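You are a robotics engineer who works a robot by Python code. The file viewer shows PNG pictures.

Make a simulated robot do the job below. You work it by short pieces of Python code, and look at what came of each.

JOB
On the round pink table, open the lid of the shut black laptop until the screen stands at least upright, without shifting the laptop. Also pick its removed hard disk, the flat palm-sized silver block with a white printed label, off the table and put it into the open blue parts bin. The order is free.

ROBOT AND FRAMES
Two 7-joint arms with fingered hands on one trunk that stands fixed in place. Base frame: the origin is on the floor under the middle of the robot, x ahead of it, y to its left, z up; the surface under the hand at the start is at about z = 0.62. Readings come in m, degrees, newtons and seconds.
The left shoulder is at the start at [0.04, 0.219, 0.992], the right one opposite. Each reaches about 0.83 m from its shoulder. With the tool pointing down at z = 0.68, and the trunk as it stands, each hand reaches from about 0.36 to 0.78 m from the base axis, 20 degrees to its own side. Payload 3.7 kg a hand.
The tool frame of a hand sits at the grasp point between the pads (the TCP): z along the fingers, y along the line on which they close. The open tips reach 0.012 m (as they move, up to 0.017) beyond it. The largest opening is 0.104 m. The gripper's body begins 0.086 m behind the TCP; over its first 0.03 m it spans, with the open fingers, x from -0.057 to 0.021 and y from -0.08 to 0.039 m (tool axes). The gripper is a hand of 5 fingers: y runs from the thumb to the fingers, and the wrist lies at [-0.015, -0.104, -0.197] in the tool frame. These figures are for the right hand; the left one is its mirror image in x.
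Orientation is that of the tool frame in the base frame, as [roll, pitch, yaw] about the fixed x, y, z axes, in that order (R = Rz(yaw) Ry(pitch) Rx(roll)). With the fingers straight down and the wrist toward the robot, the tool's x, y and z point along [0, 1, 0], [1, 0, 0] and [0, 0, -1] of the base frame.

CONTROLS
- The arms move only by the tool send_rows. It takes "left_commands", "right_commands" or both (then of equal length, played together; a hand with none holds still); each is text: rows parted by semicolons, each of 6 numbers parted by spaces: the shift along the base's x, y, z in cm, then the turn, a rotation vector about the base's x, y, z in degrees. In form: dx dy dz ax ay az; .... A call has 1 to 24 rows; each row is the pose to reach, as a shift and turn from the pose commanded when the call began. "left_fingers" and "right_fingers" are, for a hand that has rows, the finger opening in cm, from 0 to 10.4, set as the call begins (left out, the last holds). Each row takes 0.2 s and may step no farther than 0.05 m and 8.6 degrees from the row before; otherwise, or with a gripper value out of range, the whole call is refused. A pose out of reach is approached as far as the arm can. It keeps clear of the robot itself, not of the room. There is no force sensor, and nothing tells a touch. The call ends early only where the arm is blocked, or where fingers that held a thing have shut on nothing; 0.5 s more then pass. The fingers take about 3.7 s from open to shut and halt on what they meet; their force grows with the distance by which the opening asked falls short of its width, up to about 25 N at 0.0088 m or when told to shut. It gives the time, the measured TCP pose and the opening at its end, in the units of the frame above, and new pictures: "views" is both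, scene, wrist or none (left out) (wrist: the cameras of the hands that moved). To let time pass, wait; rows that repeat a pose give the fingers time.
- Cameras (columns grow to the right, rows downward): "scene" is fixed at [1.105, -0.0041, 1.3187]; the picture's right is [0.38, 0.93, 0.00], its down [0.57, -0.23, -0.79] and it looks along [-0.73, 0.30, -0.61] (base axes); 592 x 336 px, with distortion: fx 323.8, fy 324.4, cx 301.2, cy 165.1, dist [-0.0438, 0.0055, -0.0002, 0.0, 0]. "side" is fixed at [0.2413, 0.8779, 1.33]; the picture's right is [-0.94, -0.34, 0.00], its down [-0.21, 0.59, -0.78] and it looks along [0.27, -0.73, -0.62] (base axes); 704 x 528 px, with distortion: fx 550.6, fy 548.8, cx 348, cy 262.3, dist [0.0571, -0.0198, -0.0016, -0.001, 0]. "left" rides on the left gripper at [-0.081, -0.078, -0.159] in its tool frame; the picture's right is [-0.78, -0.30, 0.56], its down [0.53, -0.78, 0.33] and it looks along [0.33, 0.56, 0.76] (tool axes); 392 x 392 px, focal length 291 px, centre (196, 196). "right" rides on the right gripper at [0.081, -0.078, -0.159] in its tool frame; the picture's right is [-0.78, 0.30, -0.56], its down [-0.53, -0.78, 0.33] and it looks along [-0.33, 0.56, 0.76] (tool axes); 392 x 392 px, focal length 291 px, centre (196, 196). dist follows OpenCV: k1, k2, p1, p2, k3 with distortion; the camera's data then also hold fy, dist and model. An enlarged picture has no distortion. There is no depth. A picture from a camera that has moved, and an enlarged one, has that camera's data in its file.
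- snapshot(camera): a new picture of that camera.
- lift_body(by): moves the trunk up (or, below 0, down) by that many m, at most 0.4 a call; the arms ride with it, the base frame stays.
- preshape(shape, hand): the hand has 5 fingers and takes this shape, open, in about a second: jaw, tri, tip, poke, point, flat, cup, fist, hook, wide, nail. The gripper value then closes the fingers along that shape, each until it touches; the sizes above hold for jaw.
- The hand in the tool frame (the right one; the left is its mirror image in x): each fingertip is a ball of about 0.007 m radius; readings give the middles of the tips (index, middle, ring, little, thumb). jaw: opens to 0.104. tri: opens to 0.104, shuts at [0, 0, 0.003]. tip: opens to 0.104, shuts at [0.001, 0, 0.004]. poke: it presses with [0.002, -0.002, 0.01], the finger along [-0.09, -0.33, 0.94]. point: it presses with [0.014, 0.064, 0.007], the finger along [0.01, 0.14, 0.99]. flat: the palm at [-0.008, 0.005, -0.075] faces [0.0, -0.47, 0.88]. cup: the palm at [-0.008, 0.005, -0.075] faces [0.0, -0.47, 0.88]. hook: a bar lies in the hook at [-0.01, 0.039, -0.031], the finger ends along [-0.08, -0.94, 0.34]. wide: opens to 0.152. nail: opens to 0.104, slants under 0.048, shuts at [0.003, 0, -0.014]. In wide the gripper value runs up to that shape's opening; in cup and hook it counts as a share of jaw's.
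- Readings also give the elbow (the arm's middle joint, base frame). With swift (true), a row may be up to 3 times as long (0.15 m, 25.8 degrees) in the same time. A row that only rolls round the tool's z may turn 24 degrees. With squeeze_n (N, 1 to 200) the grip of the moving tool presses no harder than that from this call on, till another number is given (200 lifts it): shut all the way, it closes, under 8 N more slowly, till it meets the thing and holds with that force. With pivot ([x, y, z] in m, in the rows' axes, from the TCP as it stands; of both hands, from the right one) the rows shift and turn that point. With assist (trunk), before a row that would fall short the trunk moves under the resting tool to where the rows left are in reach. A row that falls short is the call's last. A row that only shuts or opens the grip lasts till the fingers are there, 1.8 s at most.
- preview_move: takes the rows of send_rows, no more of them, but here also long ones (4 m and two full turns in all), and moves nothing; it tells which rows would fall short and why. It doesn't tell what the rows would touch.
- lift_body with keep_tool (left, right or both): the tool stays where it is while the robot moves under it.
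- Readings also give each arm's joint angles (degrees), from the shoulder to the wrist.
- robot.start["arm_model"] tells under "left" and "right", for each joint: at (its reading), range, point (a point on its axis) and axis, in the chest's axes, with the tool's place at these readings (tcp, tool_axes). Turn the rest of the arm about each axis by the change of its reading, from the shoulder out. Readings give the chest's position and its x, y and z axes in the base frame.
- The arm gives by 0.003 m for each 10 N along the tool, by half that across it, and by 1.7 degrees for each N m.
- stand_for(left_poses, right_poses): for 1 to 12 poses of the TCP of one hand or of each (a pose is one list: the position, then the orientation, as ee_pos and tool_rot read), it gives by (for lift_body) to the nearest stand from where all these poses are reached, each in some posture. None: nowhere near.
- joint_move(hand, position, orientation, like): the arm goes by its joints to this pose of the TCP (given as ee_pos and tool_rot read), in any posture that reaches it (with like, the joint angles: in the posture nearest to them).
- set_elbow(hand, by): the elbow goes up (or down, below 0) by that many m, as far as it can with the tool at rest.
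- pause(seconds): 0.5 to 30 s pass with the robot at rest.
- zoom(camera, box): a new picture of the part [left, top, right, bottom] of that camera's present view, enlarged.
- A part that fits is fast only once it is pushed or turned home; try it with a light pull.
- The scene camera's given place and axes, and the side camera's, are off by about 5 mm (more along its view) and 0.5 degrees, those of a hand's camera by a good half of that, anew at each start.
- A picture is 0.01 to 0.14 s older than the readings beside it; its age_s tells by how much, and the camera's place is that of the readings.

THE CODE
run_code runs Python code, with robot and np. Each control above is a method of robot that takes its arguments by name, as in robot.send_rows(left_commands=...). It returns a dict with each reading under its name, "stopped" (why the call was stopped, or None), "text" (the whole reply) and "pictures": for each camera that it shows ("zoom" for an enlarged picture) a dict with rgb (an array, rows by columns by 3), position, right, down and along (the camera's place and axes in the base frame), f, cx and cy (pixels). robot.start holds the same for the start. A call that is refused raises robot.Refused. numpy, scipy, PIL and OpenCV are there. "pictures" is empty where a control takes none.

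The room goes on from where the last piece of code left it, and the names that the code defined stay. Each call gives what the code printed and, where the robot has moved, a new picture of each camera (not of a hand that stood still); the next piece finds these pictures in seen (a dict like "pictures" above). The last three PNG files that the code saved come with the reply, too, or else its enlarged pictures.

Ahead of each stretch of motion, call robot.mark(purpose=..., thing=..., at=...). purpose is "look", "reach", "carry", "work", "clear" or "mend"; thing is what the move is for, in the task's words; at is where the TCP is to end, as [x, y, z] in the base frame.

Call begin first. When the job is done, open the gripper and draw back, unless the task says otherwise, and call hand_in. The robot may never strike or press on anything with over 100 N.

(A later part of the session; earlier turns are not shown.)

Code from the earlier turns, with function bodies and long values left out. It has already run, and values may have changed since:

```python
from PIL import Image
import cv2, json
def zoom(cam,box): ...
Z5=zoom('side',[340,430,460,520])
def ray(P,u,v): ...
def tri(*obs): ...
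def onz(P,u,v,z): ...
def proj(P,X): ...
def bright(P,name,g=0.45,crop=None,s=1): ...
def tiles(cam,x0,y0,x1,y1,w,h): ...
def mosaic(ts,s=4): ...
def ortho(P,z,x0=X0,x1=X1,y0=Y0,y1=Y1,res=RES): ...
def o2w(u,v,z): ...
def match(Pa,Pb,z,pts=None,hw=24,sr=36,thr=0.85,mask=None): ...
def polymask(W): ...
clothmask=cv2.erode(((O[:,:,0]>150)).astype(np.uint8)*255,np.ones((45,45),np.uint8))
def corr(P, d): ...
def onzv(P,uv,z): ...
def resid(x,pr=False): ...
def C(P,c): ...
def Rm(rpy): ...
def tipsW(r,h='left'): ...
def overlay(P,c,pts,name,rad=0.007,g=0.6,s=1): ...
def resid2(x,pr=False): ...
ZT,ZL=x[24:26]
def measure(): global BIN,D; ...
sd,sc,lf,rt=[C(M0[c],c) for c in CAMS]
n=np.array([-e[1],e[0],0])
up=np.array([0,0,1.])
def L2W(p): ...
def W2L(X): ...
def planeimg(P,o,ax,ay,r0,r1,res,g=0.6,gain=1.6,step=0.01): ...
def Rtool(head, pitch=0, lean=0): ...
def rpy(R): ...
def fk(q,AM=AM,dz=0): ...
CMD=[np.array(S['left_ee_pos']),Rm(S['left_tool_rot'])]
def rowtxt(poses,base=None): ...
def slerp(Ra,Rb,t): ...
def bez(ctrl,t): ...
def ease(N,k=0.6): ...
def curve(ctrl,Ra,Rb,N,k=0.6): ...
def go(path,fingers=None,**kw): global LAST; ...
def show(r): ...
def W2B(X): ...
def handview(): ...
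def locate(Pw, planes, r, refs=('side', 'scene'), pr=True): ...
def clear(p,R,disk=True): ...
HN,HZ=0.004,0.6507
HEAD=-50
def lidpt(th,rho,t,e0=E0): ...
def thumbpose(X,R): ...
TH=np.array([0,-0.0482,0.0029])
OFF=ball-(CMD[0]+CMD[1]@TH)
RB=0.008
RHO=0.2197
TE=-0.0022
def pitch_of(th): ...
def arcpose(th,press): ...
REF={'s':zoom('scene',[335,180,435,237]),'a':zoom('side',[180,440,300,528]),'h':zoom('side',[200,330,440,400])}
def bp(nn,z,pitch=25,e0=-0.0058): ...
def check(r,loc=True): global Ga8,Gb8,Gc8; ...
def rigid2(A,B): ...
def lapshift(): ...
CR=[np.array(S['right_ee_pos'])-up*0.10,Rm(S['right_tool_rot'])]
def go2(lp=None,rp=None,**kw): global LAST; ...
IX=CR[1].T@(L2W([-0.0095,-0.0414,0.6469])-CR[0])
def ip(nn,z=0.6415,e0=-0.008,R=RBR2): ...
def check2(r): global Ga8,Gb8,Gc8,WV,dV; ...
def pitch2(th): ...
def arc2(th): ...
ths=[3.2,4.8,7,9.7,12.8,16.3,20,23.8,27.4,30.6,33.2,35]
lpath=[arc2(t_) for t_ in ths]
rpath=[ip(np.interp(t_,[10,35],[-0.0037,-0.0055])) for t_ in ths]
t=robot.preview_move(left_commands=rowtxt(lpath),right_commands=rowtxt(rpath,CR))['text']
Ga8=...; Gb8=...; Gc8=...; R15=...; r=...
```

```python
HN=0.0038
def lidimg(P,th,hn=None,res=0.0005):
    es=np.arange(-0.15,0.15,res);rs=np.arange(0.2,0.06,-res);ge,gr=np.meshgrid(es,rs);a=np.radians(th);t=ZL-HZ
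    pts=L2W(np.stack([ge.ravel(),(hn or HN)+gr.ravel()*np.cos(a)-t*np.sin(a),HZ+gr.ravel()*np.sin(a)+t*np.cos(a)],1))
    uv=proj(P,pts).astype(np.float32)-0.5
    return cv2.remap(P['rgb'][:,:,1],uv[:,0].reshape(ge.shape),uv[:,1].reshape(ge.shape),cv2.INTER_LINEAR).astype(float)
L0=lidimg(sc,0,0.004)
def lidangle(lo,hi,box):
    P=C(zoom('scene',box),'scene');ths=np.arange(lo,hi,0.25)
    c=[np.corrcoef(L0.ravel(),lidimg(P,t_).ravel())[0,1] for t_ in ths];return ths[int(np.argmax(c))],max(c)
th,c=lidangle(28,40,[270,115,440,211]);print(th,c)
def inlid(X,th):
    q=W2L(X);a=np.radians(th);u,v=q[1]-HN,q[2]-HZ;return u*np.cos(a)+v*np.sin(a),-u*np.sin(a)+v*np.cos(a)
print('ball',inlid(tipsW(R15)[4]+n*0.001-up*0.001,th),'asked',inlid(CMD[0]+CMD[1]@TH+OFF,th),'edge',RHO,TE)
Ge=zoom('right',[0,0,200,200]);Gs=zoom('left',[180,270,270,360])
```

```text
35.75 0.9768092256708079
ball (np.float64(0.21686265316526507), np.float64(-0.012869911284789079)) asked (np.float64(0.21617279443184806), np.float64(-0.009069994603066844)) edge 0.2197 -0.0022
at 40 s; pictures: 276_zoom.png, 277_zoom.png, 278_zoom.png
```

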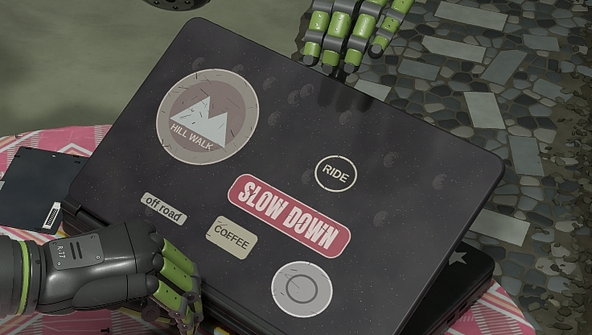

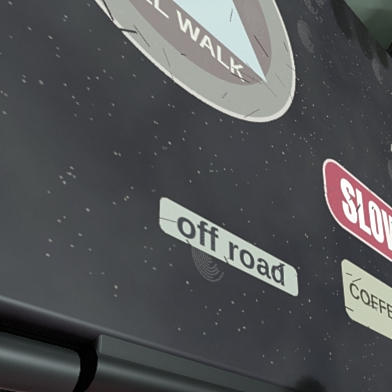

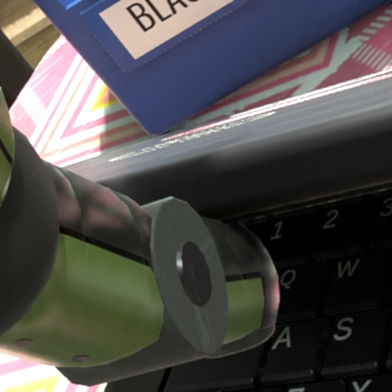

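```python
def arc3(th):
    s_=(th-35.75)/(105-35.75)
    return thumbpose(lidpt(th,0.2162-0.0085*s_,-0.0091,-0.0058)-OFF,Rtool(HEAD,45,0))
ths=35.75+(105-35.75)*ease(17,0.65)
lpath=[arc3(t_) for t_ in ths]
def sm(x):x=np.clip(x,0,1);return 3*x*x-2*x**3
rpath=[ip(-0.0055-0.004*sm((t_-36)/22)-0.055*sm((t_-60)/46),0.6415+0.025*sm((t_-72)/34)) for t_ in ths]
print([(round(t_),W2L(p+R@IX)[1].round(3)) for t_,(p,R) in zip(ths,rpath)])
t=robot.preview_move(left_commands=rowtxt(lpath),right_commands=rowtxt(rpath,CR))['text'];print(t[:300])
if 'short' not in t:
    robot.mark(purpose='work',thing='laptop lid',at=list(map(float,lpath[-1][0])))
    r=go2(lpath,rpath);R16=r;print(W2L(tipsW(r,'right'))[0],W2L(tipsW(r))[4])
    print(lidangle(95,115,[250,110,430,240]))
    Ga8=zoom('side',[180,440,300,528]);Gb8=zoom('scene',[335,180,435,237]);Gc8=zoom('left',[150,250,290,390])
    Image.fromarray(np.hstack([REF['a']['rgb'],Ga8['rgb']])).save('a.png');Image.fromarray(np.hstack([REF['s']['rgb'],Gb8['rgb']])).save('b.png');overlay(Gc8,'left',[],'c.png',s=2)
```

```text
[(38, np.float64(-0.006)), (40, np.float64(-0.006)), (44, np.float64(-0.007)), (48, np.float64(-0.008)), (52, np.float64(-0.009)), (57, np.float64(-0.009)), (62, np.float64(-0.01)), (68, np.float64(-0.014)), (73, np.float64(-0.02)), (78, np.float64(-0.029)), (84, np.float64(-0.038)), (88, np.float64(-0.047)), (93, np.float64(-0.054)), (97, np.float64(-0.059)), (100, np.float64(-0.062)), (103, np.float64(-0.064)), (105, np.float64(-0.064))]
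every row is in reach
left fingertips at the last pose, as now bent (base frame): [[0.541, 0.236, 0.921], [0.555, 0.246, 0.922], [0.566, 0.259, 0.924], [0.57, 0.276, 0.935], [0.5, 0.293, 0.852]]
right fingertips at the last pose, as now bent (base frame): [[0.507, 0.265, 0.667], [0.524, 0.265, 0.668
stopped None t 43.8 pos [0.5223, 0.2663, 0.8917] err mm [-0.2 -1.9  2. ] rot err [ 0.09  0.21 -0.2 ] open 0.0807
 joints [41.9, 55.3, -5.5, 99.7, 106.2, -59.7, -29.8] elbow [0.1758, 0.479, 0.769] chest [0.0012, 0.0026, 0.8916]
 tips [[-0.0054, 0.0474, 0.0042], [0.0115, 0.0487, 0.0043], [0.0278, 0.0482, -0.0001], [0.0421, 0.0485, -0.0149], [0.0003, -0.0467, 0.0032]]
right [0.5133, 0.2636, 0.6701] err enz [ 0.5 -0.1  1.8] 0.0 [85.7, -3.0, -112.4, 63.1, -139.3, -14.7, -127.8] [0.3532, -0.1808, 0.8589] 
 tips [[0.0061, -0.0001, 0.0031], [-0.011, 0.002, 0.0036], [-0.0271, 0.0037, -0.0002], [-0.0417, 0.0058, -0.0117], [-0.0018, -0.0072, 0.0018]]
[-0.0096 -0.0662  0.6677] [-0.005  -0.0427  0.8565]
(np.float64(105.25), np.float64(0.8818866965568751))
at 44 s; pictures: scene, right, left, side, a.png, b.png, c.png
```

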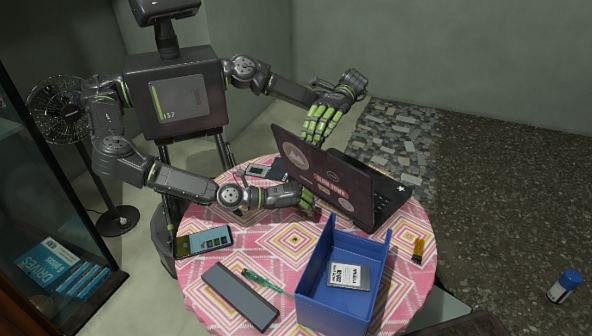

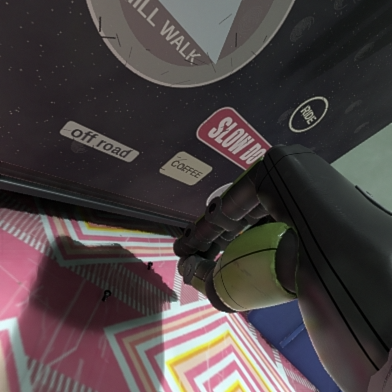

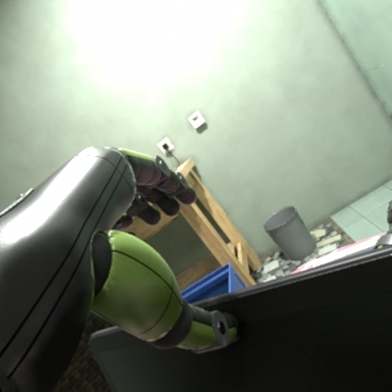

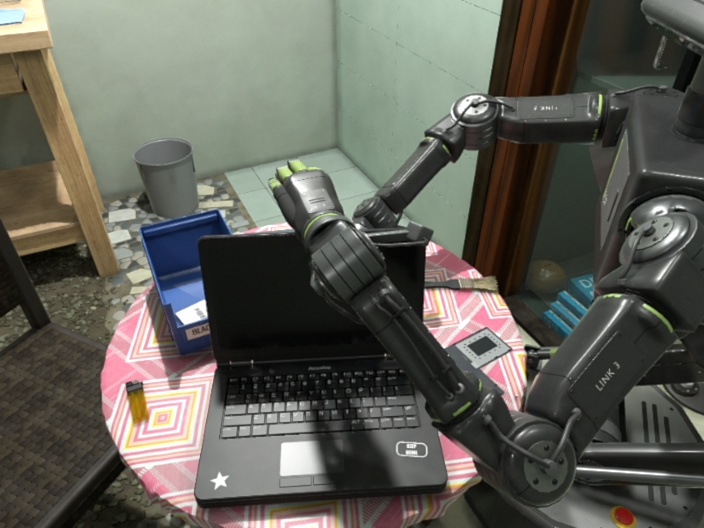

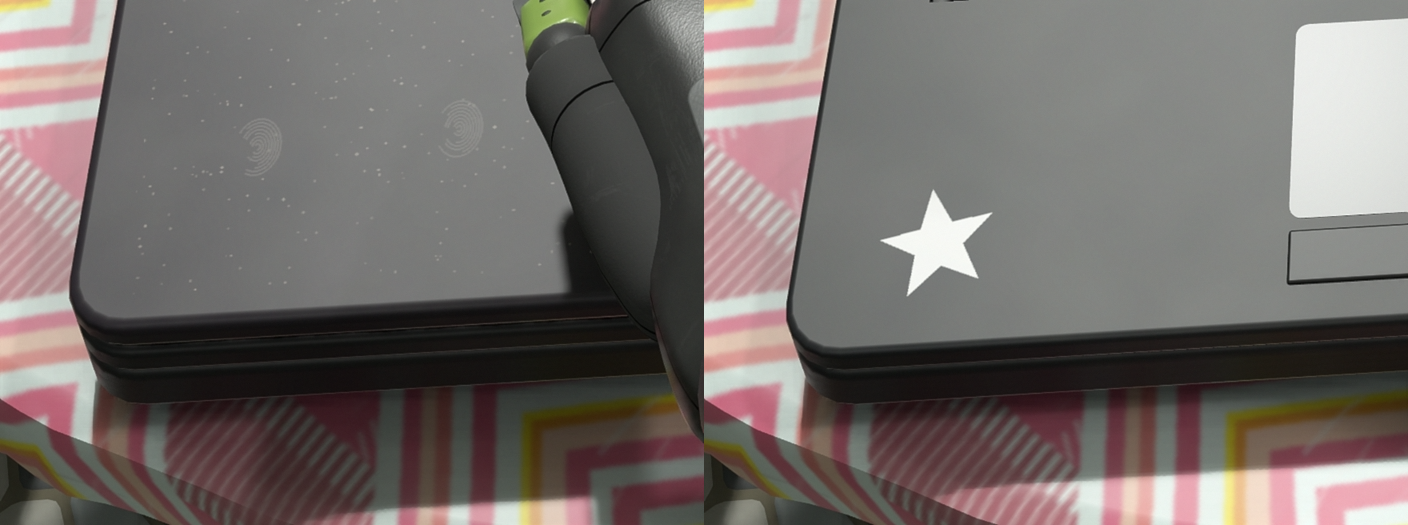

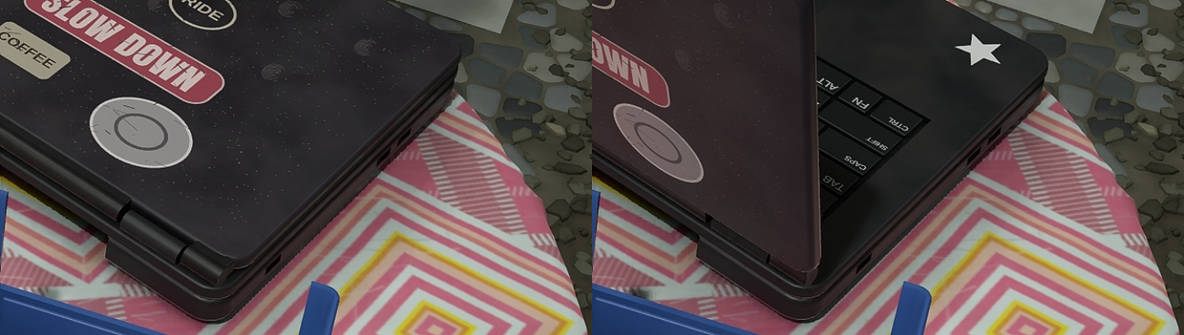

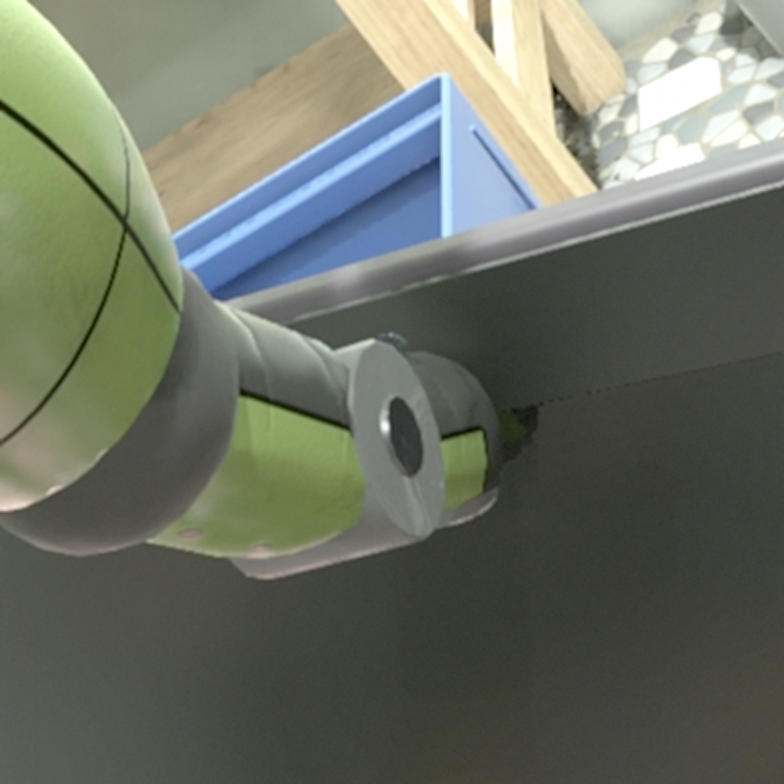

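```python
le=CMD[0]+n*0.12+up*0.09
lpath=curve([CMD[0],CMD[0]+n*0.06+up*0.015,le],CMD[1],Rtool(-40,38,0),14)
re=np.array([0.485,0.13,0.82])
rpath=curve([CR[0],CR[0]+[-0.005,-0.06,0.06],re],CR[1],Rtool(42,20,0),14)
t=robot.preview_move(left_commands=rowtxt(lpath),right_commands=rowtxt(rpath,CR))['text'];print(t[:100])
if 'short' not in t:
    robot.mark(purpose='clear',thing='laptop lid',at=list(map(float,le)))
    r=go2(lpath,rpath,left_fingers=10.4,right_fingers=10.4)
    print(lidangle(95,115,[250,110,430,240]))
    Fa=zoom('side',[95,195,540,528]);Fb=zoom('scene',[130,115,520,336])
    Ga8=zoom('side',[340,430,460,520])
    Image.fromarray(Fa['rgb']).resize((1408,1050),Image.BICUBIC).save('a.png');Image.fromarray(Fb['rgb']).resize((1184,670),Image.BICUBIC).save('b.png');Image.fromarray(np.hstack([Z5['rgb'],Ga8['rgb']])).save('c.png')
```

```text
every row is in reach
left fingertips at the last pose, as now bent (base frame): [[0.502, 0.348, 1.
stopped None t 47.0 pos [0.475, 0.3771, 0.9811] err mm [-0.5 -1.5  1.4] rot err [0.19 0.23 0.1 ] open 0.0945
 joints [56.4, 69.2, -4.4, 91.7, 108.2, -74.3, -21.0] elbow [0.1449, 0.5141, 0.8468] chest [0.0008, 0.0022, 0.8916]
 tips [[-0.006, 0.0581, 0.0027], [0.0114, 0.0584, 0.0038], [0.0283, 0.0594, 0.0005], [0.0433, 0.0567, -0.0193], [-0.0008, -0.0593, 0.0012]]
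right [0.486, 0.1306, 0.8206] err enz [1.2 0.2 0.6] 0.0972 [106.7, 15.8, -93.7, 104.0, -123.8, 51.6, -115.3] [0.3348, -0.2858, 0.9784] 
 tips [[0.0059, 0.0582, 0.0027], [-0.0105, 0.0593, 0.0037], [-0.028, 0.0589, 0.0003], [-0.0429, 0.0571, -0.0186], [0.0005, -0.0585, 0.0006]]
(np.float64(105.25), np.float64(0.875848017454523))
at 49 s; pictures: scene, right, left, side, a.png, b.png, c.png
```

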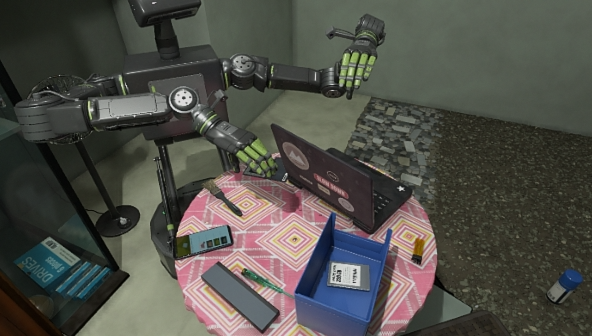

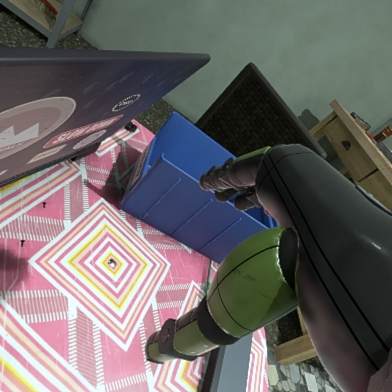

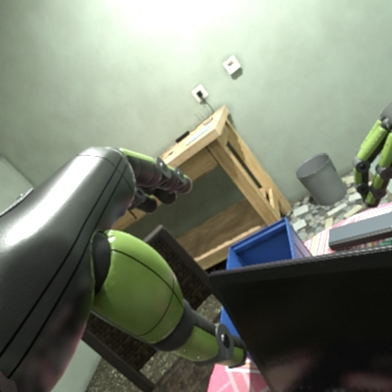

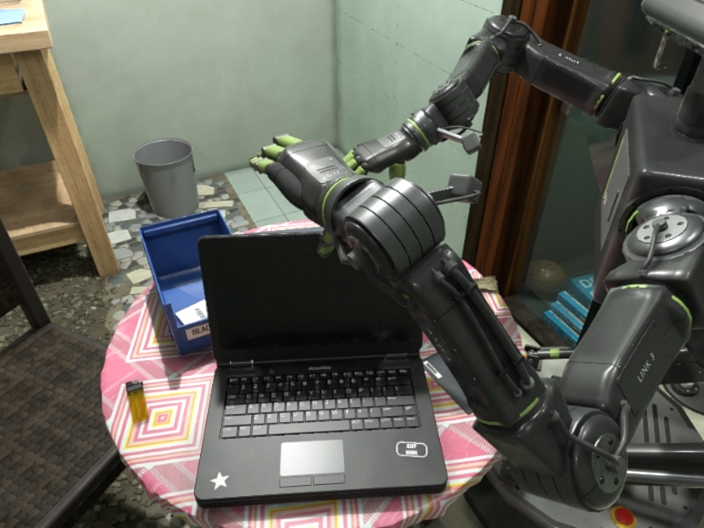

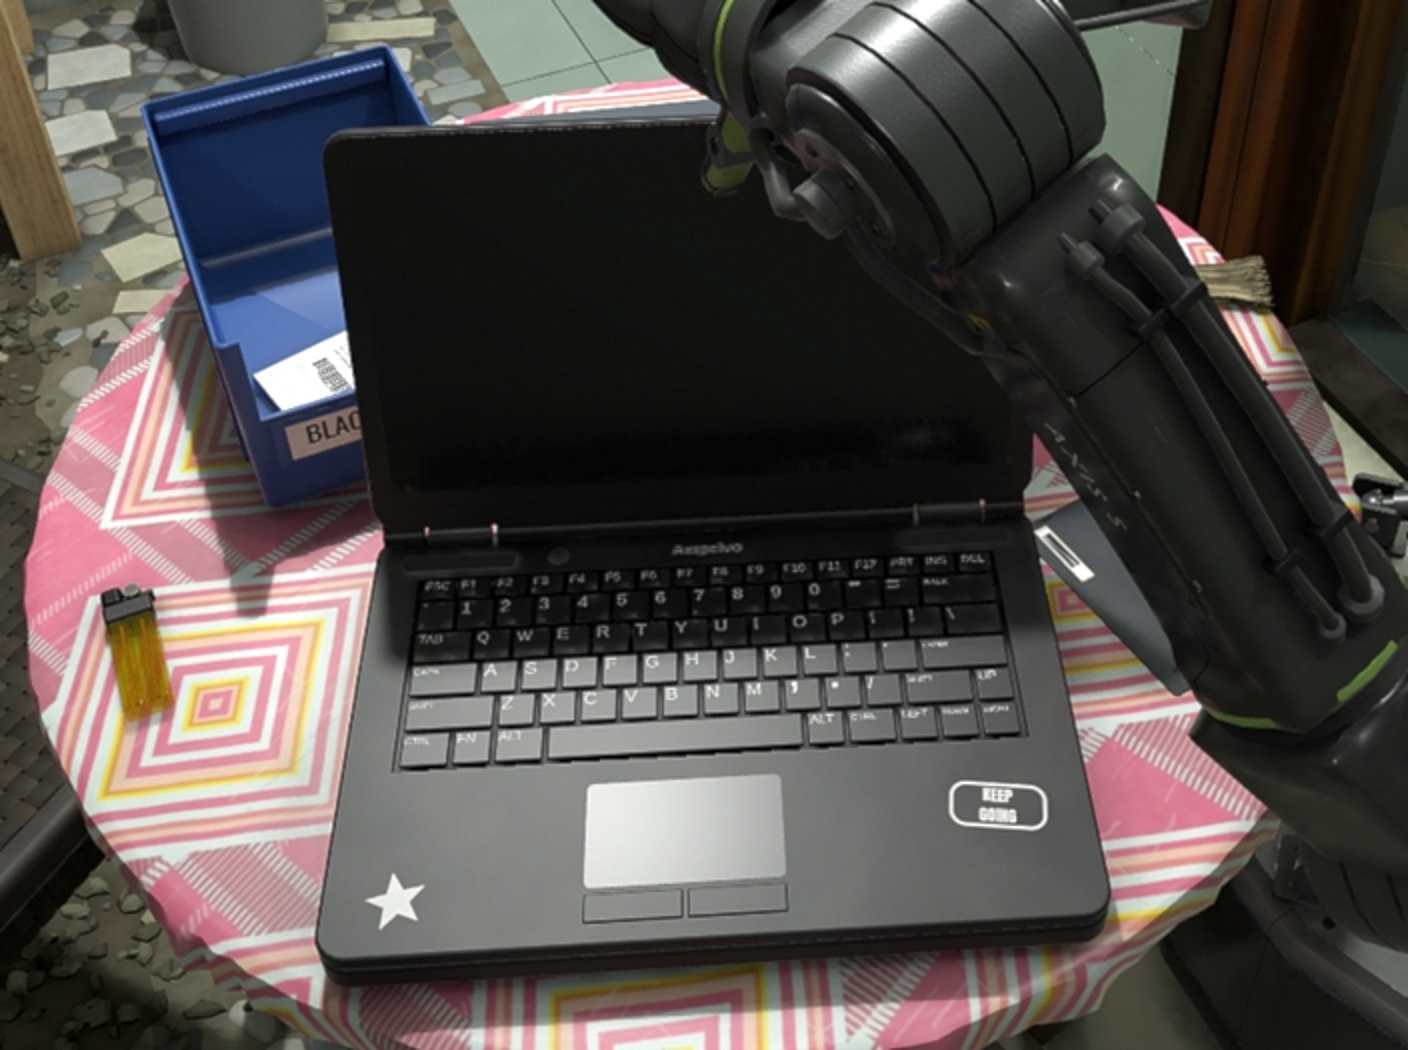

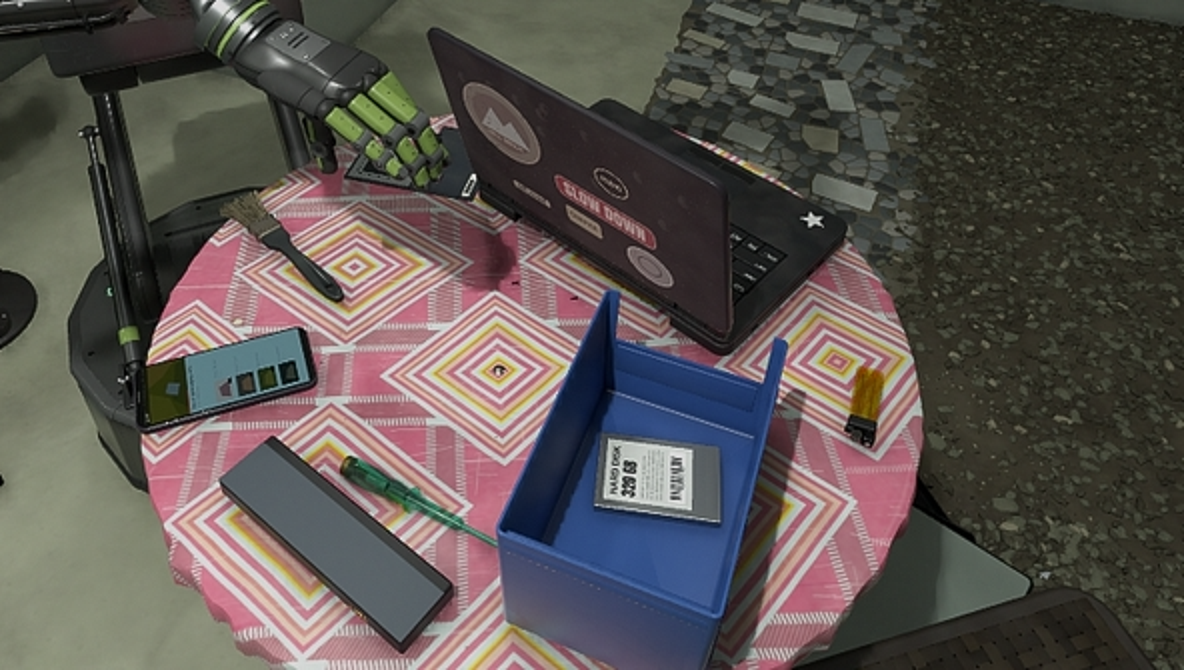

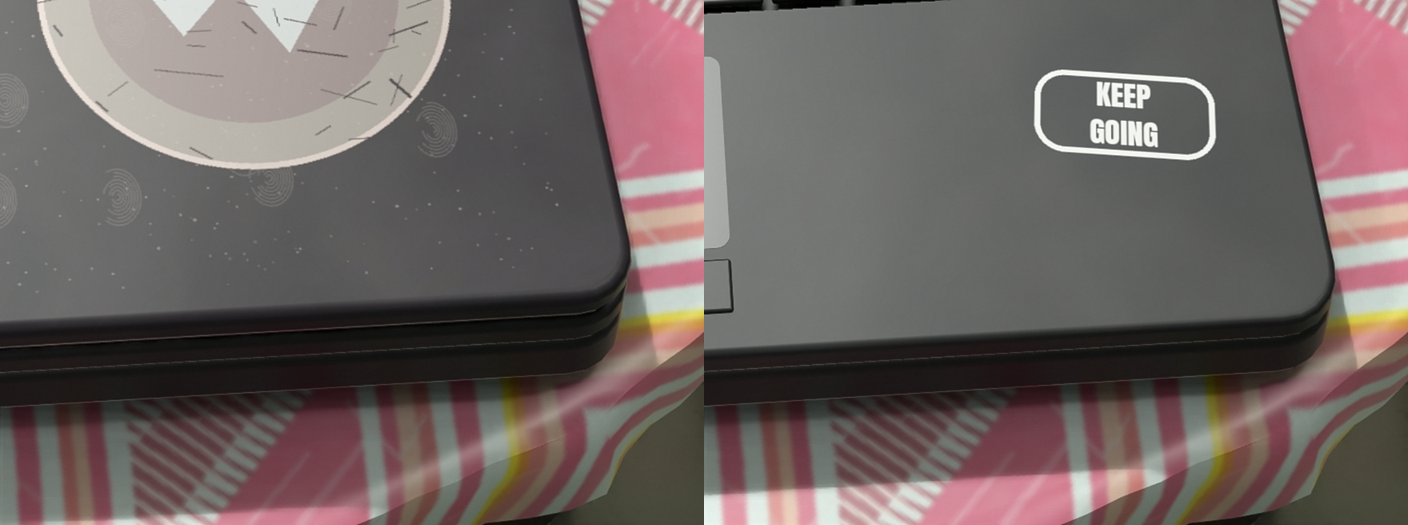

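Request:
hand_in()

```text
Handed in.
```

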